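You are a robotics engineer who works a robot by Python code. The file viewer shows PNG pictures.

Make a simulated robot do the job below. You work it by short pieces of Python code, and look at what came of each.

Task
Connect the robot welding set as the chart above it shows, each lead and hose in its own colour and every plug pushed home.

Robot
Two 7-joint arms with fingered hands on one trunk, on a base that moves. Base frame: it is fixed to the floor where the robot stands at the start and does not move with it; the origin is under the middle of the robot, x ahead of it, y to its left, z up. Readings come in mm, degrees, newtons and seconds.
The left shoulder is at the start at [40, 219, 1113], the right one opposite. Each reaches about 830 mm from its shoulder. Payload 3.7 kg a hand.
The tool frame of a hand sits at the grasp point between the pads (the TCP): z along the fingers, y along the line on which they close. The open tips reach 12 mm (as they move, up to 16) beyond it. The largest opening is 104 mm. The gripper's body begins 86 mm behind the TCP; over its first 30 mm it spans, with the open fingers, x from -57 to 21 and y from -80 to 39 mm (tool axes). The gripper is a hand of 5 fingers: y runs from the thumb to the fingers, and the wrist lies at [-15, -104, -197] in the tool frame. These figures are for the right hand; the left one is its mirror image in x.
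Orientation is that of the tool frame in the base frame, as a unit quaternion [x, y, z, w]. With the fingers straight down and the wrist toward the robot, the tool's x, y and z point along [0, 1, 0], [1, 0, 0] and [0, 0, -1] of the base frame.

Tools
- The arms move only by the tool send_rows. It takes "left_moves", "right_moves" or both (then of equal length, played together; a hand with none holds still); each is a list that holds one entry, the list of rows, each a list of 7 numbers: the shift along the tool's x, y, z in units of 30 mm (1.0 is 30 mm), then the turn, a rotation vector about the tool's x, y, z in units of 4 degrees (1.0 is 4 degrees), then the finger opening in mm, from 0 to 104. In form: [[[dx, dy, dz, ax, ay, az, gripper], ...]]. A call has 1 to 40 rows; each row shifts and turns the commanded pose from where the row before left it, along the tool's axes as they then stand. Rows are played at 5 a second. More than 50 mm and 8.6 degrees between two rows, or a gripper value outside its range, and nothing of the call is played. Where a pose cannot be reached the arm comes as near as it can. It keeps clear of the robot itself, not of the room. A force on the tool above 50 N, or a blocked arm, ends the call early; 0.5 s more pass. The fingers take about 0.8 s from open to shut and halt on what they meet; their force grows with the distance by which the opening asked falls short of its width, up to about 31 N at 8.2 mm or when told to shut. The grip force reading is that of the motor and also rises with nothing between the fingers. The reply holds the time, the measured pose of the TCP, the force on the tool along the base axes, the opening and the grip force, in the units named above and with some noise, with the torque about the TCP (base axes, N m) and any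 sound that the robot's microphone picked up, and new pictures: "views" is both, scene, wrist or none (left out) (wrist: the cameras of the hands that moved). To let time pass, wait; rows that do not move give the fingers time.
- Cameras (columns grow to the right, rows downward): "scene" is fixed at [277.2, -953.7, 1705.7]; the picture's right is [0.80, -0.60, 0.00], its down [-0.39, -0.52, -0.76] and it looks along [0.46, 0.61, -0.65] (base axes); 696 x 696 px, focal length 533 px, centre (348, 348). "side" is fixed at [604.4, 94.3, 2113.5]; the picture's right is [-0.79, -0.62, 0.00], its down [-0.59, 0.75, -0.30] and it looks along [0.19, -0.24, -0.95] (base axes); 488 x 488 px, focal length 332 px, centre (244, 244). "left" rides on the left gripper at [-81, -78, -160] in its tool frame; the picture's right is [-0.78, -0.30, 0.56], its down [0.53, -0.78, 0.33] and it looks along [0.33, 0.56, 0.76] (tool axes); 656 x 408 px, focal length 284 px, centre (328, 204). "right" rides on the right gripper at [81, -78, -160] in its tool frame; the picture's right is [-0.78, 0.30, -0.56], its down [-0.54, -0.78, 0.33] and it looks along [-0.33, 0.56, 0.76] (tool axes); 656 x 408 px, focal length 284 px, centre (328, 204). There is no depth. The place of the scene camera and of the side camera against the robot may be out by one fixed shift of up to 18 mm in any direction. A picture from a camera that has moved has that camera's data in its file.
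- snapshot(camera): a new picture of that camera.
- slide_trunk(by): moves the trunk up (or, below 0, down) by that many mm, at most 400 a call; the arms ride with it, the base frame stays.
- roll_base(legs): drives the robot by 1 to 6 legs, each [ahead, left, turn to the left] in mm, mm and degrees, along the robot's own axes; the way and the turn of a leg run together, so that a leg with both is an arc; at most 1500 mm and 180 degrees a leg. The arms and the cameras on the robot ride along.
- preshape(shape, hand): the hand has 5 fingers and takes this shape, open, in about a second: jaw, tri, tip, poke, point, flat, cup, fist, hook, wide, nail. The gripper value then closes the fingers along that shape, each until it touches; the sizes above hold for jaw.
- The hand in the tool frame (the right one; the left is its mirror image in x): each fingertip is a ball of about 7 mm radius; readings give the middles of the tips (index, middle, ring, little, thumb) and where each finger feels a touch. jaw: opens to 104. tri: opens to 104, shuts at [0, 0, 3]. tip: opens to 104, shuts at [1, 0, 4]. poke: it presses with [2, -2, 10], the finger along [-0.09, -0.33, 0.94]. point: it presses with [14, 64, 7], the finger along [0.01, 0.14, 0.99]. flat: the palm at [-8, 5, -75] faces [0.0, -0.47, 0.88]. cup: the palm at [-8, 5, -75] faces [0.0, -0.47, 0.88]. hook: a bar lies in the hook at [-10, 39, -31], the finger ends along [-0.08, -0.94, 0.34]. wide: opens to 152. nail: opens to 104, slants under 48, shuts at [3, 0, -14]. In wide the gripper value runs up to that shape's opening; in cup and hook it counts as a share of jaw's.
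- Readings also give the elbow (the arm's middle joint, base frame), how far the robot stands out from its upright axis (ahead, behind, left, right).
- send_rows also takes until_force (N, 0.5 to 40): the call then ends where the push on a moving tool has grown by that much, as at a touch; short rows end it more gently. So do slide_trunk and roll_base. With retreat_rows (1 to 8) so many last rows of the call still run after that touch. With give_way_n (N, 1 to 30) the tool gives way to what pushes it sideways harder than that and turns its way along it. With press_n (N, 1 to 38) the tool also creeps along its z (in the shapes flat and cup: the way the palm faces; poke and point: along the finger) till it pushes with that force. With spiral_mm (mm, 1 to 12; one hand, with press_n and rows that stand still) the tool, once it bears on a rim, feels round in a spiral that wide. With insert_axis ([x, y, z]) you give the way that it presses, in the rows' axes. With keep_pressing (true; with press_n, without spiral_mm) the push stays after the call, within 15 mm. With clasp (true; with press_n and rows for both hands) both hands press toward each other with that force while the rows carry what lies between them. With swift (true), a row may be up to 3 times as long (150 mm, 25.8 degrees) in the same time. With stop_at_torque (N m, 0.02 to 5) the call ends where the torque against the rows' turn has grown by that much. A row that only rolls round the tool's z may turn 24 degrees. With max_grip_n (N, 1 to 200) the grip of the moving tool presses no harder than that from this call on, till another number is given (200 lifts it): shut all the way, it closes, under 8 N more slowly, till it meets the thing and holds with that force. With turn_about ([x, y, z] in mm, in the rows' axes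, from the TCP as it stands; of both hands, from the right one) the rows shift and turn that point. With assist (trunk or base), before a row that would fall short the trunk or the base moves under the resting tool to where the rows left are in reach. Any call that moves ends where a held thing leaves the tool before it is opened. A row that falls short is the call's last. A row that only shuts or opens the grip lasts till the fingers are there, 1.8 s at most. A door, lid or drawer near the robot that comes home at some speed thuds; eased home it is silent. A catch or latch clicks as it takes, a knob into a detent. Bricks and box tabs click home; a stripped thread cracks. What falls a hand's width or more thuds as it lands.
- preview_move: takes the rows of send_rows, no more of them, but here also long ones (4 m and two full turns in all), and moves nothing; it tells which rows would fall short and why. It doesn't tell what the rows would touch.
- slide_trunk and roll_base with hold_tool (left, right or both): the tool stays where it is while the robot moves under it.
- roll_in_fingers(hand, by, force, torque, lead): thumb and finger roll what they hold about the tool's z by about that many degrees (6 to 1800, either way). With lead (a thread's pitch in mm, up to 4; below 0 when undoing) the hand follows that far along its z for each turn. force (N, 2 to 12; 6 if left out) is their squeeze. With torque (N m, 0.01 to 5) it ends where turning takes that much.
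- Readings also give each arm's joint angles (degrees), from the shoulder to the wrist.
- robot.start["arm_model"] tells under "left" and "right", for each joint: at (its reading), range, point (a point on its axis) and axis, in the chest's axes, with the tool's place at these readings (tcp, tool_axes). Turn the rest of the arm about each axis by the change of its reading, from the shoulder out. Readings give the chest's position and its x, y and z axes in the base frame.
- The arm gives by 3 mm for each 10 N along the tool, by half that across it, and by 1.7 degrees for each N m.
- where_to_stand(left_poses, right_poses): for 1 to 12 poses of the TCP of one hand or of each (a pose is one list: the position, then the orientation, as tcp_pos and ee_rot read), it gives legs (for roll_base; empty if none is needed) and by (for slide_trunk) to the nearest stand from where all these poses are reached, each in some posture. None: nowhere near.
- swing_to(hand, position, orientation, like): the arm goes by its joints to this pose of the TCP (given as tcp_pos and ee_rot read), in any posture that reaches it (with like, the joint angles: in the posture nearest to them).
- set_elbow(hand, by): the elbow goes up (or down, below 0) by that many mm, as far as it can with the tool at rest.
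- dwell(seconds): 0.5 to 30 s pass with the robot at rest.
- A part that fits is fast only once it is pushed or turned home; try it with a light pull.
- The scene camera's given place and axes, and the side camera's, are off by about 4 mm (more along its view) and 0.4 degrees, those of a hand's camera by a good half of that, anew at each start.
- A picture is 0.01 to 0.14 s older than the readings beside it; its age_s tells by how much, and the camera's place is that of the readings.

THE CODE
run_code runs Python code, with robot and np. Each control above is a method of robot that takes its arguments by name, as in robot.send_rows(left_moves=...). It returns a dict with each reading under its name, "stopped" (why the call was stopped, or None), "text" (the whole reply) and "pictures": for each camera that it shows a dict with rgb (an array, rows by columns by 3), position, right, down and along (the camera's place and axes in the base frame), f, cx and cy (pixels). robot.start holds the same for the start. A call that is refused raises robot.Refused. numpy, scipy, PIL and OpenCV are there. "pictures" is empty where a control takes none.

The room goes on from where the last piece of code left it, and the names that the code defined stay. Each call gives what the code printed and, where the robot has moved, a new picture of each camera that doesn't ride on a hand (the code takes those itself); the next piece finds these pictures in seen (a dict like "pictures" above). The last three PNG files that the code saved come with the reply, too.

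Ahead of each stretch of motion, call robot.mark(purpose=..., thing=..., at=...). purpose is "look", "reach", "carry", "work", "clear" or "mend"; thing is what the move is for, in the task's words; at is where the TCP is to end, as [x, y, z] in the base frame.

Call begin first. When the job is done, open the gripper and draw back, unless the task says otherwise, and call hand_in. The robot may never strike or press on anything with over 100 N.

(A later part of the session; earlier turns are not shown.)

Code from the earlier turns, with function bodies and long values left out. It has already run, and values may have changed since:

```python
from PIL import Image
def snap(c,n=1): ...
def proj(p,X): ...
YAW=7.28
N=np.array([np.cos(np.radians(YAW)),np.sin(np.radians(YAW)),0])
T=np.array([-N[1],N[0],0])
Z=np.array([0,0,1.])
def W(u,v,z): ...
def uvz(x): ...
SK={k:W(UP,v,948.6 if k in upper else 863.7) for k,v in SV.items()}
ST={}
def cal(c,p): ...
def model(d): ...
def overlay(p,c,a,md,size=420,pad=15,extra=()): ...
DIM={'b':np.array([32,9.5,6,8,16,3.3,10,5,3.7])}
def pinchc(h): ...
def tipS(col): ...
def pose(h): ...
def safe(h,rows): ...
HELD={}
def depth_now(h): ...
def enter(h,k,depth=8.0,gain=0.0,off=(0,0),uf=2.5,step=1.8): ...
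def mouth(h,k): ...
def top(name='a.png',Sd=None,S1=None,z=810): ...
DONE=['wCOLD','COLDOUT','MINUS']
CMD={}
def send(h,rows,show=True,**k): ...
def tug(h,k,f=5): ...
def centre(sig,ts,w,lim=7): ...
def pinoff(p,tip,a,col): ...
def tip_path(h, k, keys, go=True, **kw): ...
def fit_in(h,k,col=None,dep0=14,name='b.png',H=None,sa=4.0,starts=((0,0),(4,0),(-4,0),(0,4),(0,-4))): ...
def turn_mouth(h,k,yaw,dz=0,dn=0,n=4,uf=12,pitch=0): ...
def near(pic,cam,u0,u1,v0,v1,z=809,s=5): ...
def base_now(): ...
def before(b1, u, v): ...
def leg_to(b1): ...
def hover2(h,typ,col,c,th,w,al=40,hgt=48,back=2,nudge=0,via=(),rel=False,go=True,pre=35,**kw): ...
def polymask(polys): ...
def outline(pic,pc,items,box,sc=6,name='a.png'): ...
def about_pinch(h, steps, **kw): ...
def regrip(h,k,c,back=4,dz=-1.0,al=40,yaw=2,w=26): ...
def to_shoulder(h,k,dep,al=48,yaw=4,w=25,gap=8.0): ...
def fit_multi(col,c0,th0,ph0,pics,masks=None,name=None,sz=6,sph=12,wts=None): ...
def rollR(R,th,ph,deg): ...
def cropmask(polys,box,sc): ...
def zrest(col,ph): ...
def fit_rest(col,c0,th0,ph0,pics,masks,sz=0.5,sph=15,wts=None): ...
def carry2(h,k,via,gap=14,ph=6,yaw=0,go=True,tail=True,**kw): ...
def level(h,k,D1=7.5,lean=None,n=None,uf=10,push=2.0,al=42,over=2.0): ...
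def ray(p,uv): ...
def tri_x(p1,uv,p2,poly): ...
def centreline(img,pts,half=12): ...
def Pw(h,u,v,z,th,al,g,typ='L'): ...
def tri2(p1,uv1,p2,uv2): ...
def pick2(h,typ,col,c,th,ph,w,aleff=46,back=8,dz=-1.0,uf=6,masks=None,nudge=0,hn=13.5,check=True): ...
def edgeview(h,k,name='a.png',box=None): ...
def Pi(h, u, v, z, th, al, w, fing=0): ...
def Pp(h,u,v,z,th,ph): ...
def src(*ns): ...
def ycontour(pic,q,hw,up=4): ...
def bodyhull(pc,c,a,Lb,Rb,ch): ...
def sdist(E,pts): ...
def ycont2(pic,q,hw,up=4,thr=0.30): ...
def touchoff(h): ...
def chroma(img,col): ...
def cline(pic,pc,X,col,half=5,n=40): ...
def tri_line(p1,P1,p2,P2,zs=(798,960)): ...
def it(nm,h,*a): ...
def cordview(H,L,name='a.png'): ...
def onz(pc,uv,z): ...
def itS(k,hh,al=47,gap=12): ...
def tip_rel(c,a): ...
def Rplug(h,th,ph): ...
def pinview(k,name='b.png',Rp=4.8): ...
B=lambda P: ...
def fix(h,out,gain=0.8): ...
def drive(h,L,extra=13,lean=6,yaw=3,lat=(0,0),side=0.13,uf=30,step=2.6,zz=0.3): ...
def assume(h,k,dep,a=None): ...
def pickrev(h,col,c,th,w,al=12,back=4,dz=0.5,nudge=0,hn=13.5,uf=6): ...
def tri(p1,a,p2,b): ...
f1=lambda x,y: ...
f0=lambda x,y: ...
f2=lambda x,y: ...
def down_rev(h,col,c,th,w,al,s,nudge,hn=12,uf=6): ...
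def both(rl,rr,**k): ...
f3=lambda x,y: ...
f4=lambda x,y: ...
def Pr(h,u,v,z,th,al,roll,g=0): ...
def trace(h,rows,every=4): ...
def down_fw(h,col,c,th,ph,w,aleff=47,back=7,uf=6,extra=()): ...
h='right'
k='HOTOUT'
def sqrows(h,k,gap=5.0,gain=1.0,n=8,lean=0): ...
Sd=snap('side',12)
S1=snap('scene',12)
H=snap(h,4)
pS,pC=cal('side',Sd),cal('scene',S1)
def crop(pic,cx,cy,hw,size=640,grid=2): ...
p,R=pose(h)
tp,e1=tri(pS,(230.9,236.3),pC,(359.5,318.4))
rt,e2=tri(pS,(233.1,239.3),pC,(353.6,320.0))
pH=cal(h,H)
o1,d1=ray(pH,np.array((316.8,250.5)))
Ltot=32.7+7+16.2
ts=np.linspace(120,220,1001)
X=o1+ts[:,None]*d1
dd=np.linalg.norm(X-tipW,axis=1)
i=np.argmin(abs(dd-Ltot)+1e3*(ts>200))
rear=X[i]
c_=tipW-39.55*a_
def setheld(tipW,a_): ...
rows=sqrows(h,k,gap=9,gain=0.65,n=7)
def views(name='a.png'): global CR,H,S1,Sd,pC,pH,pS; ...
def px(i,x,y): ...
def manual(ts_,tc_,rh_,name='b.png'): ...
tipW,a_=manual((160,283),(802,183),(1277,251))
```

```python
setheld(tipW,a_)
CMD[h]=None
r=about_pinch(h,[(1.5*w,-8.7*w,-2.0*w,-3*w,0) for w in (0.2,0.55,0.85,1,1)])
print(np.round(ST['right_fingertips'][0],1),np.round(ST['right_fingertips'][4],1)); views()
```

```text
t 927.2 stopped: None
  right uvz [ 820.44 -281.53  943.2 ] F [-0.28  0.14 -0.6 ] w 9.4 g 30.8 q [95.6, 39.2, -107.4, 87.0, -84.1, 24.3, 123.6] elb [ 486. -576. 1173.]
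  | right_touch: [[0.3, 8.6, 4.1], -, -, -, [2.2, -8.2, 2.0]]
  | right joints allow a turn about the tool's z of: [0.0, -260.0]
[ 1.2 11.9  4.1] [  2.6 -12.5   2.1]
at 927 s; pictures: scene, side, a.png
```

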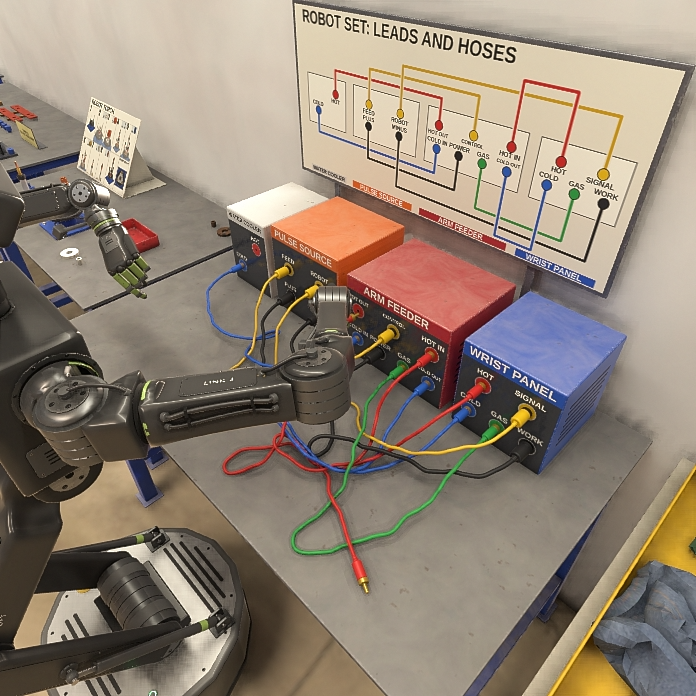

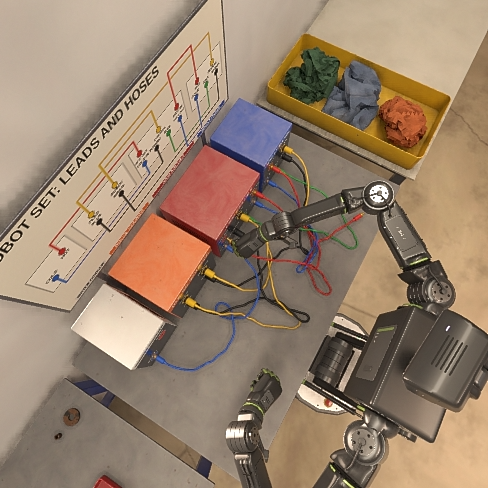

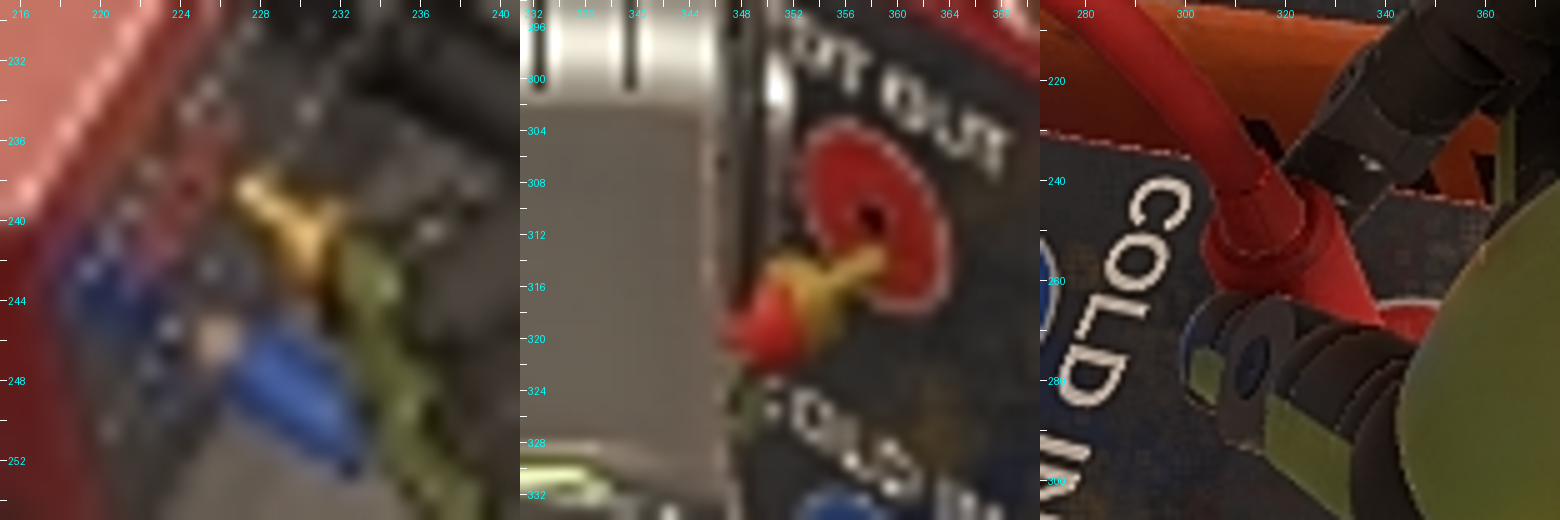

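```python
tipW,a_=manual((243,186),(879,257),(1260,232))
```

```text
tip-socket [-8.8 -8.8  0.3] miss 1.9 heading -7.0 pitch 6.3 aT [-0.82 -0.09  0.56] pinch-rear [12.1   1.7  -1.82]
at 927 s; pictures: b.png
```

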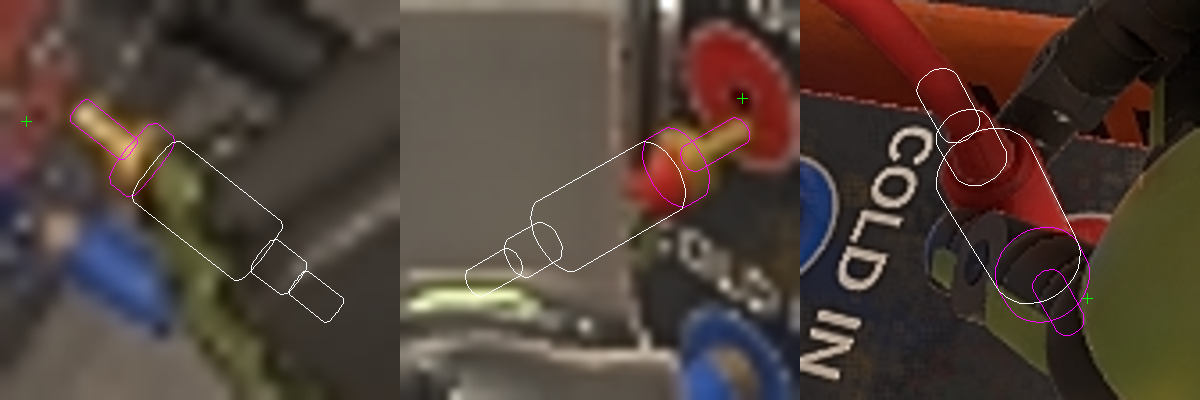

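```python
setheld(tipW,a_)
r=about_pinch(h,[(3.0*w,4.0*w,0,0,0) for w in (0.3,0.7,1,1)])
print(np.round(ST['right_fingertips'][0],1),np.round(ST['right_fingertips'][4],1)); views()
```

```text
t 928.3 stopped: None
  right uvz [ 822.44 -276.14  944.1 ] F [-0.55 -1.14 -0.6 ] w 9.4 g 31.4 q [95.6, 38.3, -107.2, 86.3, -84.1, 24.5, 123.9] elb [ 493. -572. 1170.]
  | right_touch: [[1.3, 7.6, 4.1], -, -, -, [2.8, -7.7, 2.3]]
  | right joints allow a turn about the tool's z of: [0.0, -260.0]
[ 1.2 11.9  4.1] [  2.  -13.    1.3]
at 928 s; pictures: scene, side, a.png
```

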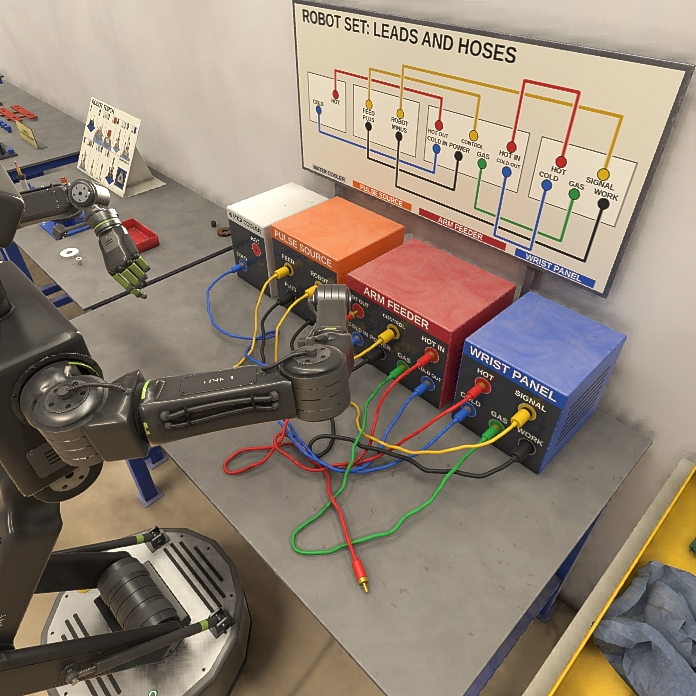

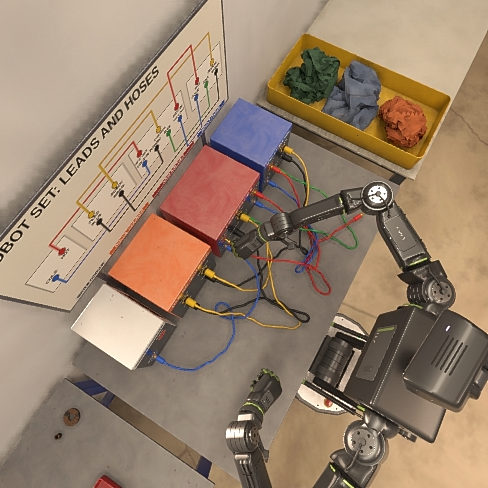

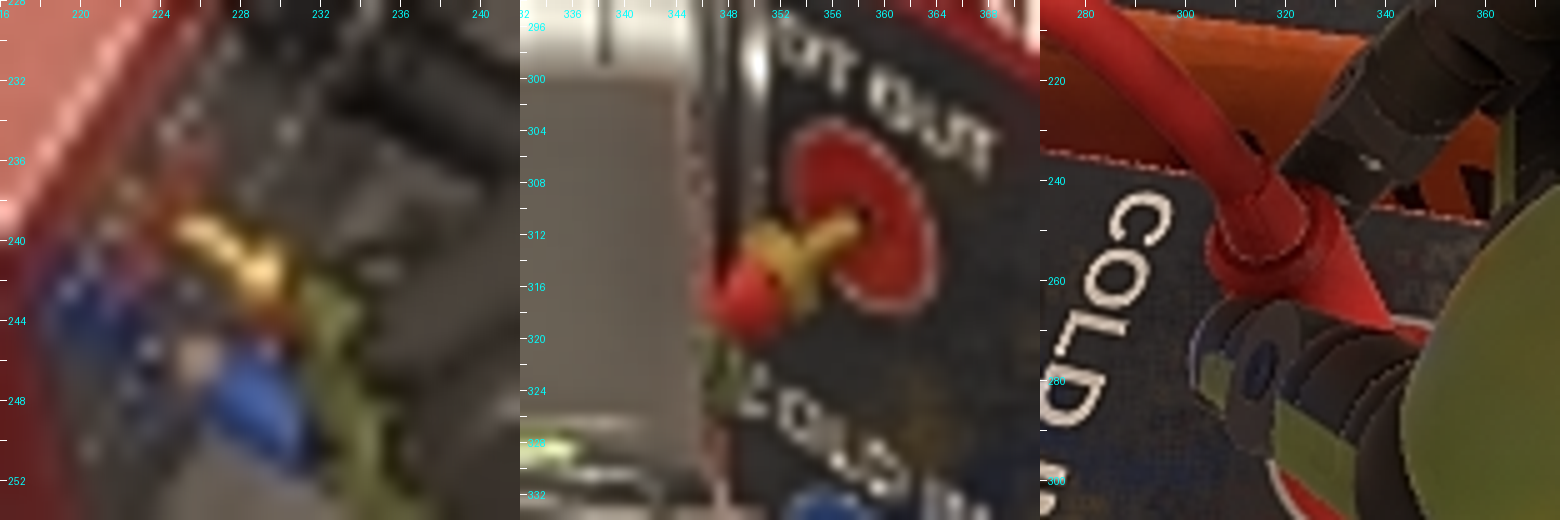

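```python
tipW,a_=manual((180,218),(853,223),(1262,231),name='a.png')
for q in (pS,pC):
    t,qq,m=pinoff(q,tipW,a_,'r'); print(t,qq,uvz(m))
pinview(k,'b.png',3.3)
```

```text
tip-socket [-4.3 -2.   2.2] miss 0.6 heading -6.0 pitch 6.3 aT [-0.82 -0.07  0.56] pinch-rear [ 8.94 -0.13 -0.07]
0.0988127124696726 44.57799448392215 [ 0.13  0.97 -0.22]
1.1642725995998942 25.78973675092038 [-0.    0.73  0.69]
at 928 s; pictures: a.png, b.png
```

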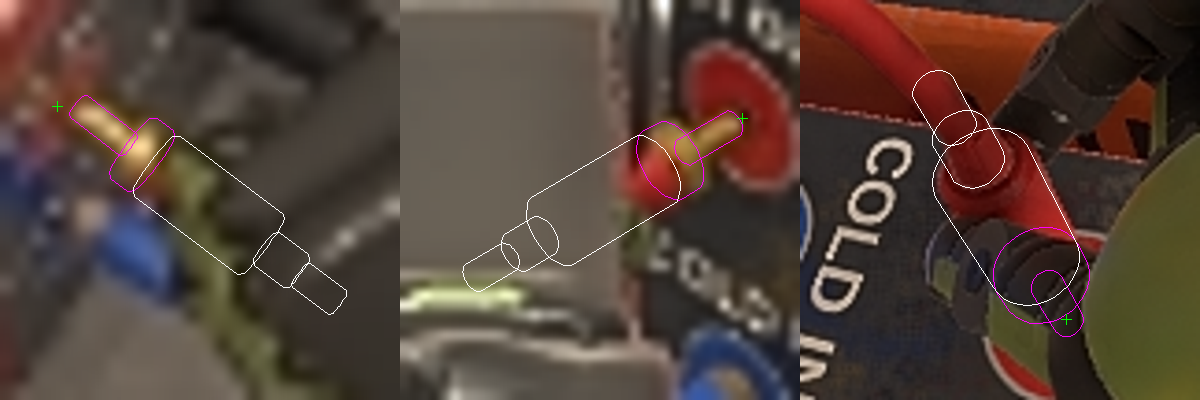

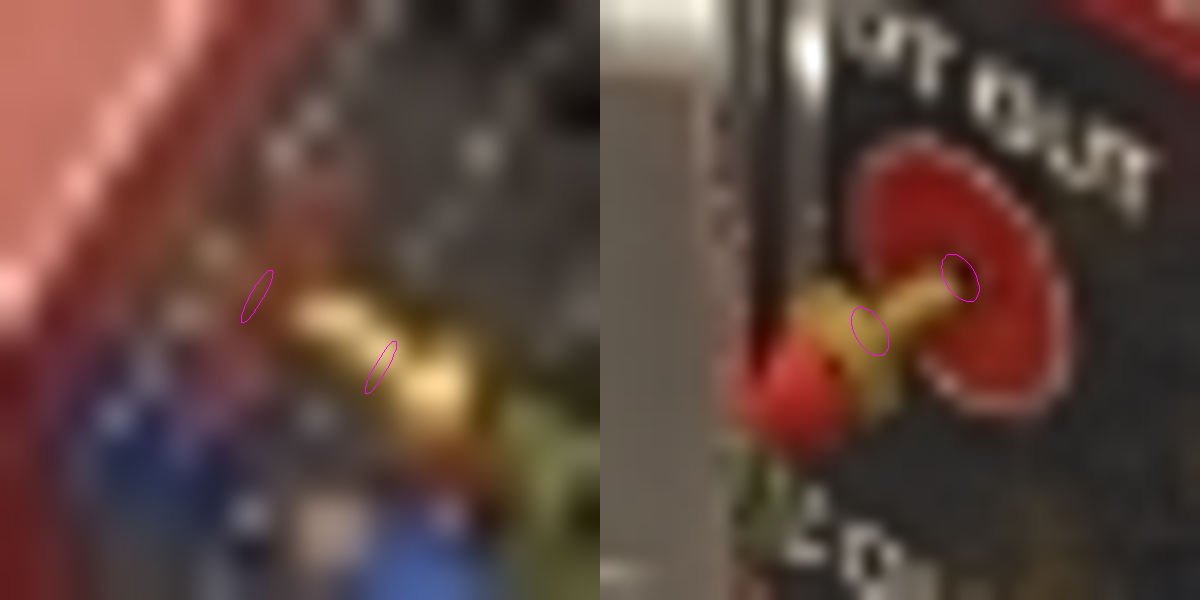

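```python
tipW=SK[k]-4.3*N-0.9*T+2.5*Z; setheld(tipW,a_); CMD[h]=None
r,dep=enter(h,k,depth=9,gain=0.0,off=(0,0),uf=4.5)
print(np.round(ST['right_fingertips'][0],1),np.round(ST['right_fingertips'][4],1)); views()
```

```text
t 930.6 stopped: stopped in row 9 (right hand): the force on the tool changed by as much as was asked; the commanded pose now lies on the row's line, as far along as the tool got
  right uvz [ 828.8  -276.05  942.5 ] F [-3.23 -1.6  -1.7 ] w 9.4 g 31.0 q [94.6, 37.4, -106.2, 84.0, -82.4, 25.1, 121.5] elb [ 492. -565. 1169.]
  | right_touch: [[0.7, 8.1, 3.5], -, -, -, [0.7, -9.3, 3.2]]
  | right joints allow a turn about the tool's z of: [0.0, -260.0]
  | stopped in row 9 (right hand): the force on the tool changed by as much as was asked; the commanded pose now lies on the row's line, as far along as the tool got
  depth/offset by hand pose [ 3.72 -0.93 -1.03]
[ 0.6 11.   3.9] [  0.3 -13.3   2.4]
at 931 s; pictures: scene, side, a.png
```

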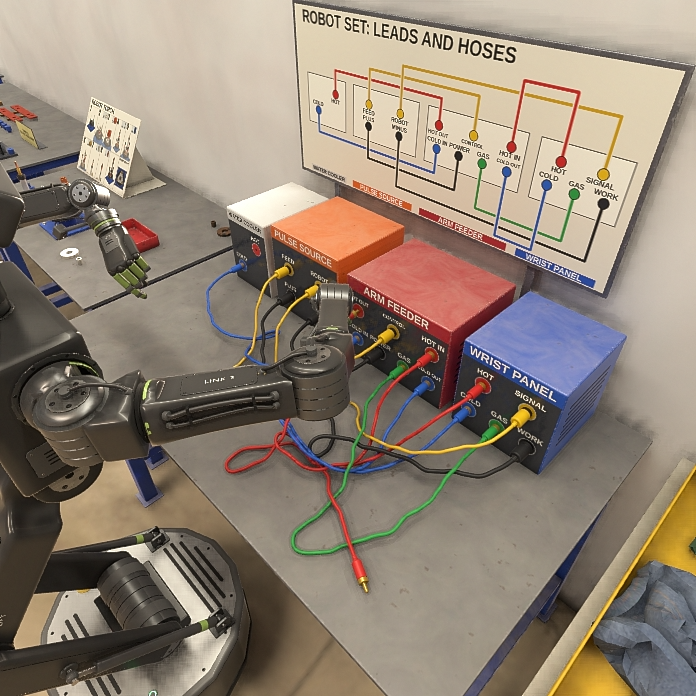

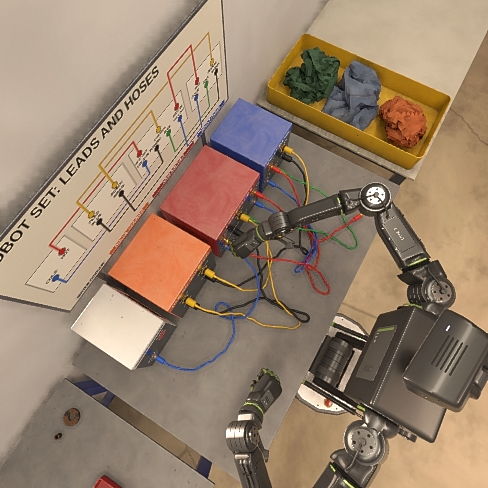

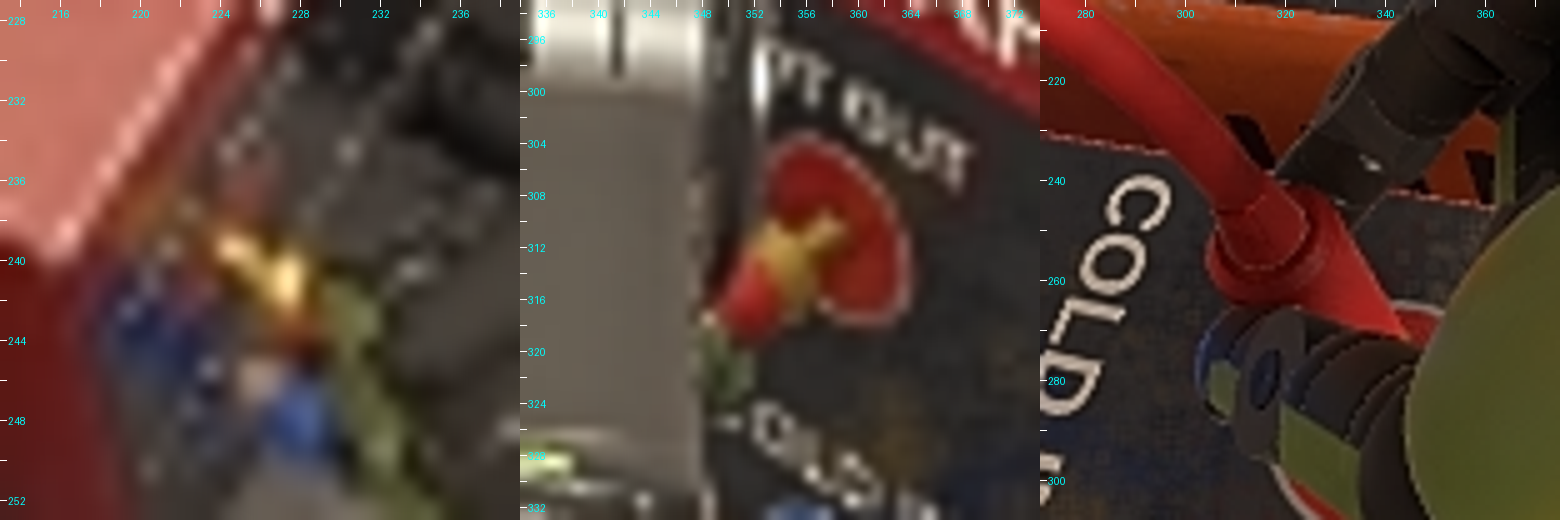

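```python
pinview(k,'a.png',3.3)
x,c,a=fit_in(h,k,dep0=4,name='b.png',sa=8.0)
o1,d1=ray(pH,px(2,1263,238)); ts=np.linspace(120,195,76); X=o1+ts[:,None]*d1
for dep in (0,2,4,6):
    tp_=SK[k]+dep*N; rear=X[np.argmin(abs(np.linalg.norm(X-tp_,axis=1)-55.9))]; aa=(tp_-rear)/np.linalg.norm(tp_-rear); p,R=pose(h)
    print(dep,'heading %.1f pitch %.1f'%(np.degrees(np.arctan2(aa[1],aa[0]))-YAW,np.degrees(np.arcsin(aa[2]))),uvz(p+R@pinchc(h)-rear))
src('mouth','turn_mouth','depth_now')
```

```text
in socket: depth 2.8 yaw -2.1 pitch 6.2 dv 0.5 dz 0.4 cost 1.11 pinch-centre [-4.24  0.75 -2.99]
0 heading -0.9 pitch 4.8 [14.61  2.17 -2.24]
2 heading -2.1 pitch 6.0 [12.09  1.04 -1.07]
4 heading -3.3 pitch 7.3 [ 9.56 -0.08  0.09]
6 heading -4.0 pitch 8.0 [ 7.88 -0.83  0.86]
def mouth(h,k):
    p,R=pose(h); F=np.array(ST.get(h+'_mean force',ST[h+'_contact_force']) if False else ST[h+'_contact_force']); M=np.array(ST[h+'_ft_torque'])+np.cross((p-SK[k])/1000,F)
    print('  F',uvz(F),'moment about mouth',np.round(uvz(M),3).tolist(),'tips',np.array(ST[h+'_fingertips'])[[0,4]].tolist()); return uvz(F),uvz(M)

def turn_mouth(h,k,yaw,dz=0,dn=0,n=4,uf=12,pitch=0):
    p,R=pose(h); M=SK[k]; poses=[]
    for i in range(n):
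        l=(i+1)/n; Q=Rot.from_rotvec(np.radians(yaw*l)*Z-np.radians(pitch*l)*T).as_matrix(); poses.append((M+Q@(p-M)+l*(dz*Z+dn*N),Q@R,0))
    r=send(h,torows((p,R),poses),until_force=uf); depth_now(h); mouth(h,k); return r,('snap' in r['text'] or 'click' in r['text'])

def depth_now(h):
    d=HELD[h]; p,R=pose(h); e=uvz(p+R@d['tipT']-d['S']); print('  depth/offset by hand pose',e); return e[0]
at 931 s; pictures: a.png, b.png
```

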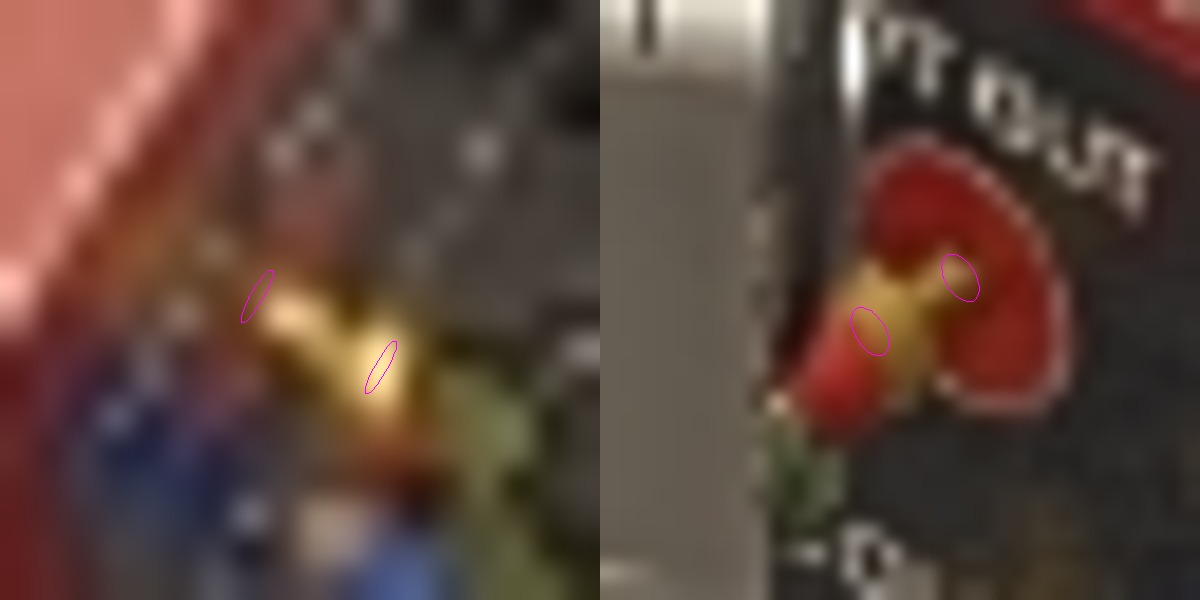

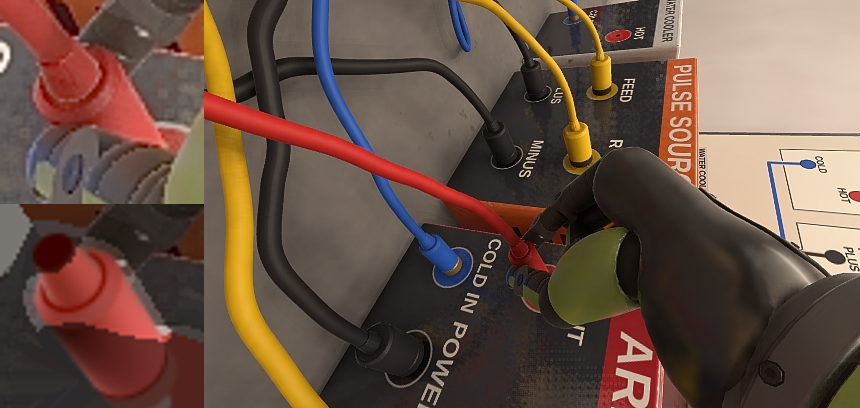

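```python
assume(h,k,3.0,a=a)
r=about_pinch(h,[(0.8,-0.5,1.8,0,0),(1.5,-1.0,3.6,0,0),(2.8,-1.3,4.8,0,0),(4.5,-1.3,5.0,0,0),(6.0,-1.3,5.0,0,0)],until_force=8)
depth_now(h); mouth(h,k)
x,c,a=fit_in(h,k,dep0=8,name='b.png',sa=6.0); pinview(k,'a.png',3.3)
```

```text
t 932.0 stopped: None
  right uvz [ 833.29 -277.23  946.3 ] F [-4.84 -1.6  -1.5 ] w 9.4 g 30.7 q [94.3, 36.9, -105.0, 82.5, -80.4, 26.4, 119.3] elb [ 496. -567. 1165.]
  | right_touch: [[1.0, 7.9, 4.8], -, -, -, [1.5, -9.4, 3.0]]
  | right joints allow a turn about the tool's z of: [0.0, -260.0]
  depth/offset by hand pose [ 7.71 -0.53  4.76]
  F [-4.84 -1.6  -1.5 ] moment about mouth [0.011, -0.023, 0.07] tips [[0.6, 11.0, 3.9], [0.3, -13.3, 2.4]]
  in socket: depth 7.4 yaw -1.7 pitch 1.0 dv 0.3 dz 0.1 cost 0.96 pinch-centre [-4.23  0.79 -2.18]
at 932 s; pictures: scene, side, b.png, a.png
```

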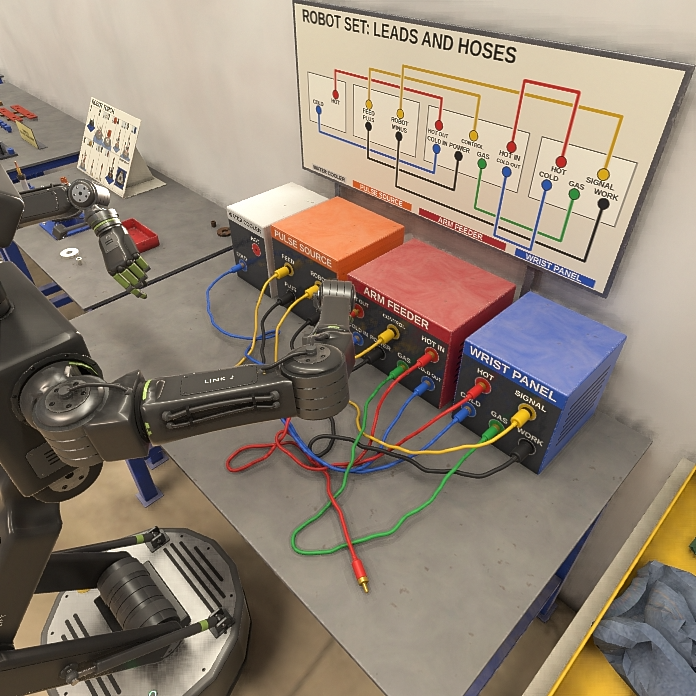

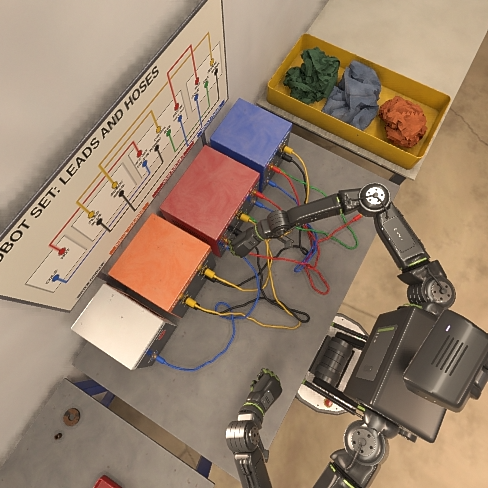

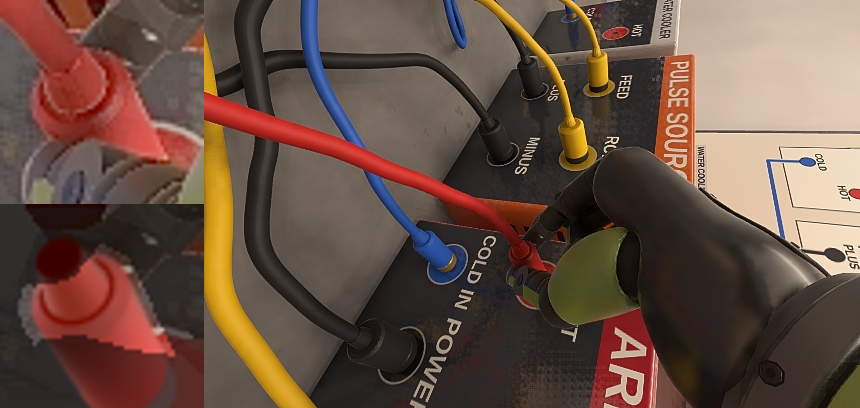

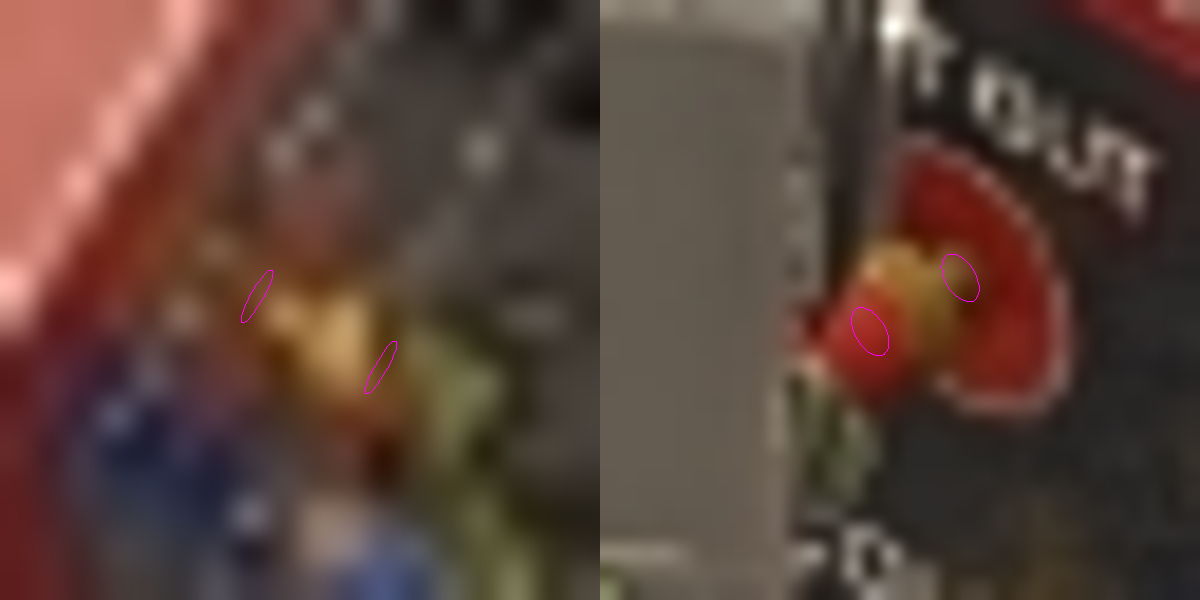

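```python
r=about_pinch(h,[(0.3,-0.3,0.2,0,2.5),(0.6,-0.6,0.4,0,5),(0.9,-0.8,0.5,0,7.5)],until_force=12)
mouth(h,k)
if not r['stopped']:
    assume(h,k,8.0)
    r,sn=drive(h,6.0,extra=11,lean=3,yaw=3,step=2.3); print('snap',sn)
    x,c,a=fit_in(h,k,dep0=14,name='b.png',sa=4.0); pinview(k,'a.png',3.3)
```

```text
t 933.1 stopped: None
  right uvz [ 833.73 -277.69  945.8 ] F [-6.8  -1.15 -3.1 ] w 9.5 g 30.9 q [95.3, 38.7, -109.6, 87.6, -96.2, 17.1, 131.3] elb [ 488. -574. 1167.]
  | right_touch: [[0.6, 8.4, 4.1], -, -, -, [1.6, -9.3, 3.1]]
  | right joints allow a turn about the tool's z of: [0.0, 0.0]
  F [-6.8  -1.15 -3.1 ] moment about mouth [-0.023, -0.008, 0.08] tips [[0.6, 11.0, 3.9], [0.3, -13.3, 2.4]]
t 935.1 stopped: None
  right uvz [ 842.44 -278.2   948.6 ] F [-18.24  -0.69  -1.3 ] w 10.9 g 31.2 q [92.2, 38.7, -106.3, 84.3, -84.6, 16.2, 114.0] elb [ 490. -571. 1156.]
  | right_touch: [[2.2, 7.3, 3.7], -, -, -, [4.7, -8.9, 2.2]]
  | right joints allow a turn about the tool's z of: [0.0, -240.0]
  | heard: snap
  depth/offset by hand pose [16.47  2.73  3.47]
  F [-18.24  -0.69  -1.3 ] moment about mouth [0.007, 0.082, 0.13] tips [[2.0, 10.8, 3.3], [4.0, -14.3, 2.2]]
snap True
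  in socket: depth 14.2 yaw 0.5 pitch 1.7 dv 0.3 dz -0.2 cost 1.15 pinch-centre [-2.98  0.65 -1.9 ]
at 935 s; pictures: scene, side, b.png, a.png
```

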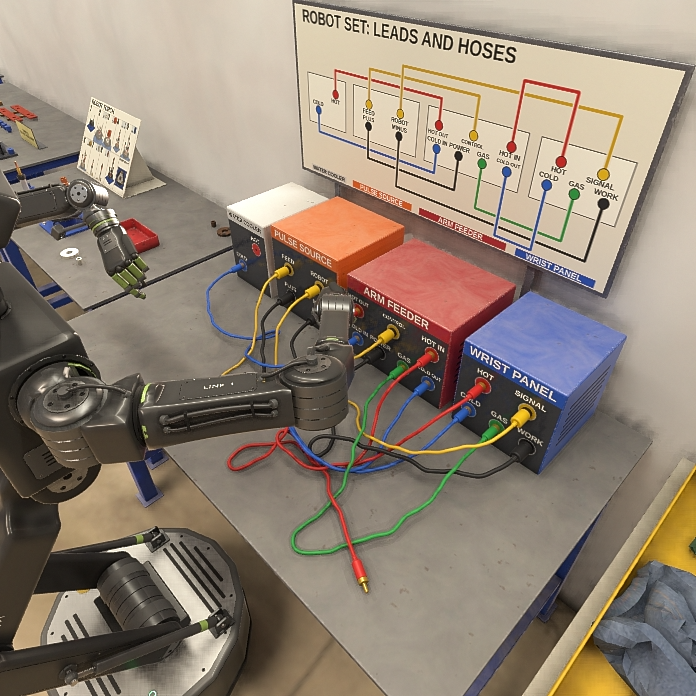

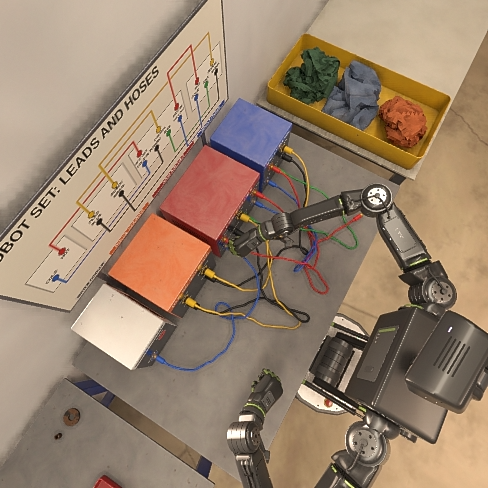

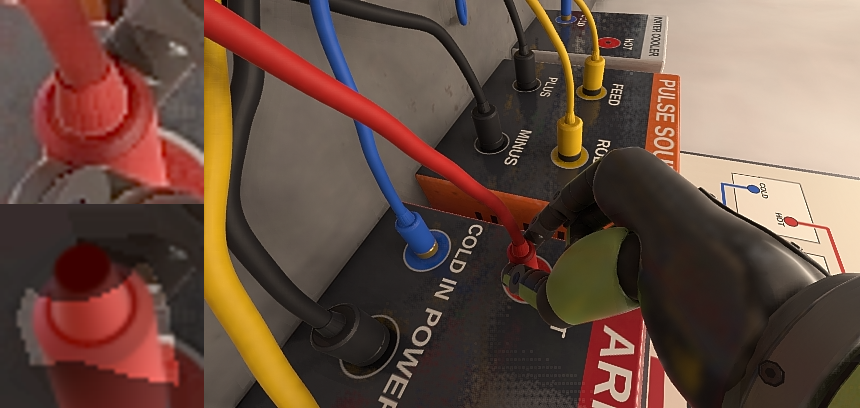

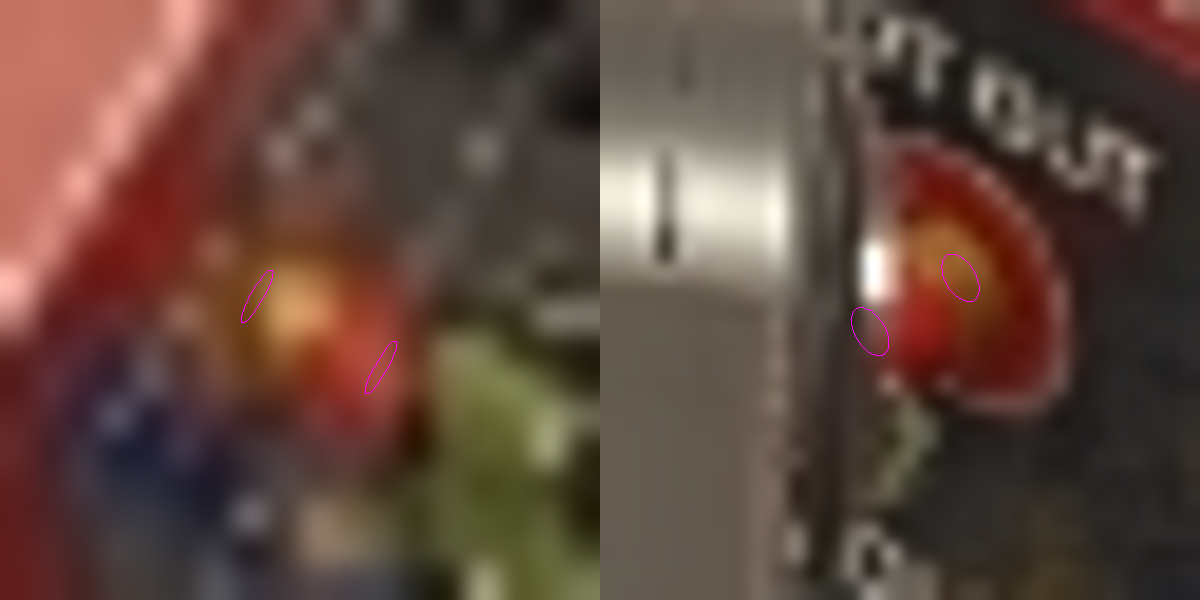

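```python
r,dep=tug(h,k)
x,c,a=fit_in(h,k,dep0=14,name='b.png',sa=4.0)
top('a.png')
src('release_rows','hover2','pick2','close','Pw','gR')
```

```text
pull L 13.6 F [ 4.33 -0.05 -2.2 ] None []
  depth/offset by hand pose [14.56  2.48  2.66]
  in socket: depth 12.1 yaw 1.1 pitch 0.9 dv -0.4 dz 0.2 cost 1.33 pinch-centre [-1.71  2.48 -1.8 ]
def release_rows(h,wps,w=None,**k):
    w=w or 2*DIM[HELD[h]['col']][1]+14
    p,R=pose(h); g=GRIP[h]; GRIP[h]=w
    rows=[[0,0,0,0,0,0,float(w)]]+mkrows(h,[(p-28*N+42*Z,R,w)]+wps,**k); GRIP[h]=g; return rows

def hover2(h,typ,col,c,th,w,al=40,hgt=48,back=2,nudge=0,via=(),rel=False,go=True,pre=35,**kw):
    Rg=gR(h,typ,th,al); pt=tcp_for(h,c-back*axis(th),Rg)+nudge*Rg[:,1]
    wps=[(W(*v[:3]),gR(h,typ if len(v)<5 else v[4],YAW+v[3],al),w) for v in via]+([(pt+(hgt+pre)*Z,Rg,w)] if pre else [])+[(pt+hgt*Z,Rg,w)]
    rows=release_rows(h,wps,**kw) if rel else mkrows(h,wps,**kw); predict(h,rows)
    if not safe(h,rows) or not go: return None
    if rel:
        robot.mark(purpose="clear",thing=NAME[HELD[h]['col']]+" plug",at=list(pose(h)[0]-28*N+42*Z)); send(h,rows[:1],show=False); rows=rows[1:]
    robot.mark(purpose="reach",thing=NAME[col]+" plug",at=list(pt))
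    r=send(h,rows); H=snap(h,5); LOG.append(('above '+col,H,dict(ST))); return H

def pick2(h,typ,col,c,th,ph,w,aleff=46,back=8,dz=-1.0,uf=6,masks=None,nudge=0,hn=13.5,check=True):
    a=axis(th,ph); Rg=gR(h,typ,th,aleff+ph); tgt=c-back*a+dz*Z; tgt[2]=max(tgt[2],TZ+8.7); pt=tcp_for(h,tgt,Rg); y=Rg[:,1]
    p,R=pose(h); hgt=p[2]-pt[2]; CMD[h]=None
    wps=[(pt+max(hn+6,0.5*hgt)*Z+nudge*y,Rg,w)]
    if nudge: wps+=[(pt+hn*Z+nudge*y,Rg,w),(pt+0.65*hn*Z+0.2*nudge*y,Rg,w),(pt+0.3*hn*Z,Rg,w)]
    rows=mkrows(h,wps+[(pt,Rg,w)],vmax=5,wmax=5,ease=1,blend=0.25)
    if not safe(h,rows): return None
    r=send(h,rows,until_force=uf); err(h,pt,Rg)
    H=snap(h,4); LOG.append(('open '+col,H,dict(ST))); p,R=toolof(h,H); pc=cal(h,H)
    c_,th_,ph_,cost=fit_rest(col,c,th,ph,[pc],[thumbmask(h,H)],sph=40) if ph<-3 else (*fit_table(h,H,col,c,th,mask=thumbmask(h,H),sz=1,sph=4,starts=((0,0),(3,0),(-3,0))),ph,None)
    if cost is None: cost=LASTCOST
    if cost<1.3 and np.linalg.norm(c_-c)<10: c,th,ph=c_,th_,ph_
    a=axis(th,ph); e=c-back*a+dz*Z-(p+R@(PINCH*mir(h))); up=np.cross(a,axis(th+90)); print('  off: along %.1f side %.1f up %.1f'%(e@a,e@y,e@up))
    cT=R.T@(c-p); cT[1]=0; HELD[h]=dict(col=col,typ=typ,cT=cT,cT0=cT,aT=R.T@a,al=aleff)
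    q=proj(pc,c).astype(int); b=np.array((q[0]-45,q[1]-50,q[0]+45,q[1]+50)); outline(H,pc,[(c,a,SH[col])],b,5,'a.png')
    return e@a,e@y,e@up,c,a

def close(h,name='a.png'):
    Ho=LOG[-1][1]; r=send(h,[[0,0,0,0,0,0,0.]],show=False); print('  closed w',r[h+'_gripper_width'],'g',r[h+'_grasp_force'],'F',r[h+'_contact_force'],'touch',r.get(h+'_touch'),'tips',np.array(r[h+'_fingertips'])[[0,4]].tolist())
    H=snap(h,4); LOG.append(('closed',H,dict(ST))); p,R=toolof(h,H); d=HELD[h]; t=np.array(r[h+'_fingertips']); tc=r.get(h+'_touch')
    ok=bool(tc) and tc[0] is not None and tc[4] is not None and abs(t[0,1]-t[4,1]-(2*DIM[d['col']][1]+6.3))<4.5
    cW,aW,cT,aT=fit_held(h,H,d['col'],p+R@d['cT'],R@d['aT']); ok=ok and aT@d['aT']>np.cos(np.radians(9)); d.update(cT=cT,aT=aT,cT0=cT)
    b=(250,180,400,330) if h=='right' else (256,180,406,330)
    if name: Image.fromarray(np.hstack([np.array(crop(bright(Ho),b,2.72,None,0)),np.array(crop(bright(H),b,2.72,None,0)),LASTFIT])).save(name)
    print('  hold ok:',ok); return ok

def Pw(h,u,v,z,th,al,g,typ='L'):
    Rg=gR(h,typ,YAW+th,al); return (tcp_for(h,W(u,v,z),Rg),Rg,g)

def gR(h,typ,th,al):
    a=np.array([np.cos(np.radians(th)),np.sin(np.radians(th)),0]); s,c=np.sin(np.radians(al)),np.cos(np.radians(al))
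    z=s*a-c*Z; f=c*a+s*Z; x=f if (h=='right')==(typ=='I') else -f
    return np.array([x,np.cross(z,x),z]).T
at 936 s; pictures: scene, side, b.png, a.png
```

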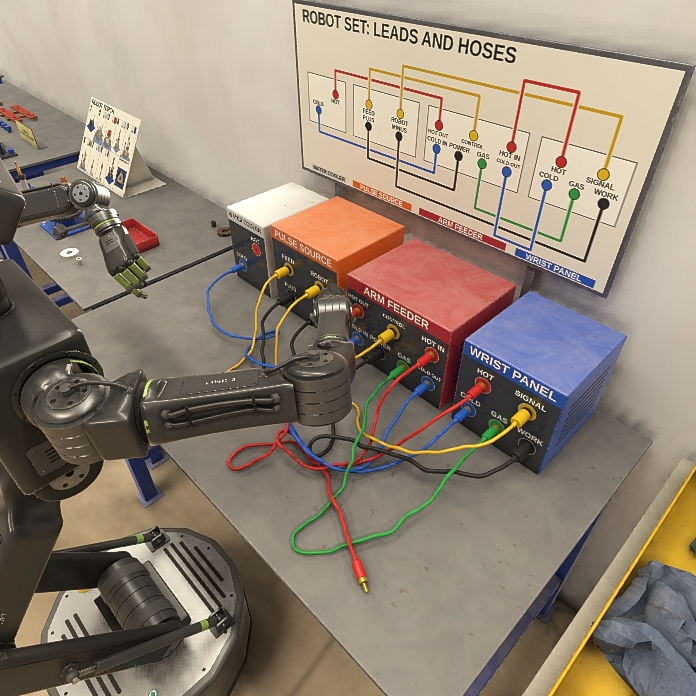

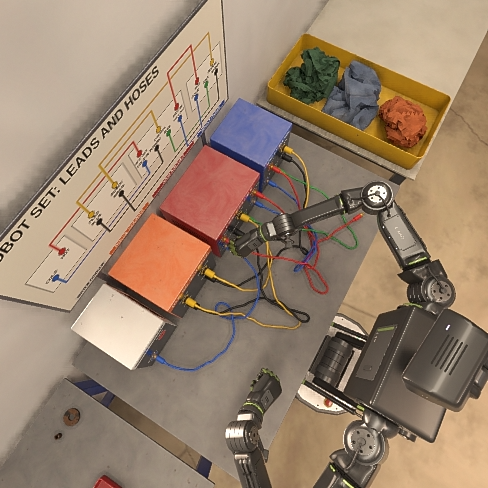

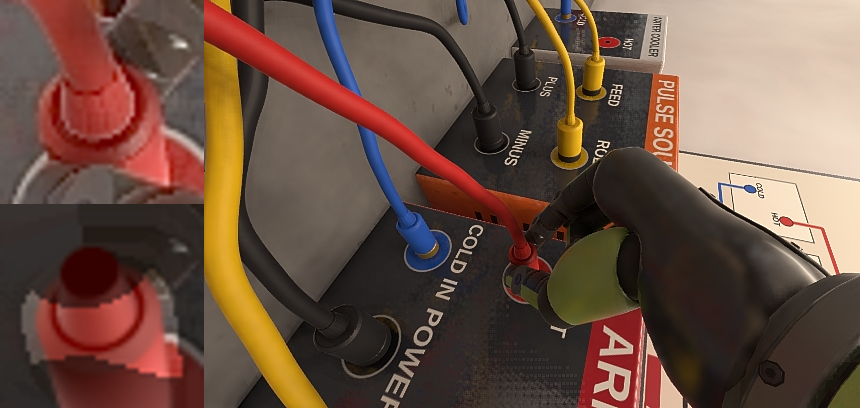

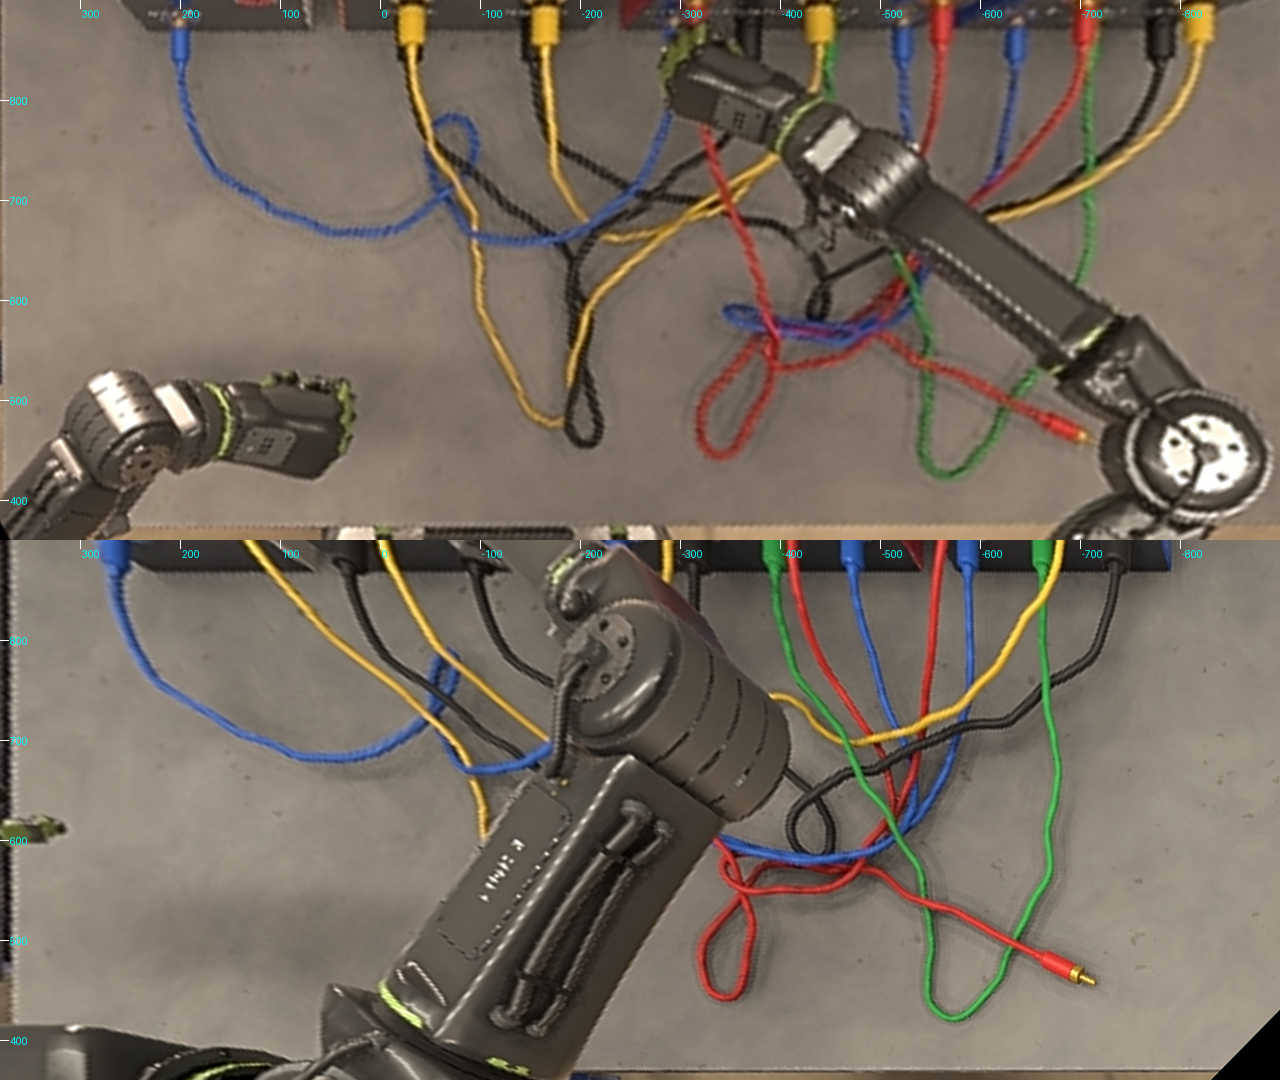

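```python
DONE.append('HOTOUT')
pinview(k,'b.png',3.3)
Sd=snap('side',10); S1=snap('scene',10)
Image.fromarray(np.vstack([near(Sd,'side',430,660,-760,-280,z=815,s=3),near(S1,'scene',430,660,-760,-280,z=815,s=3)])).save('a.png')
```

```text
at 936 s; pictures: b.png, a.png
```

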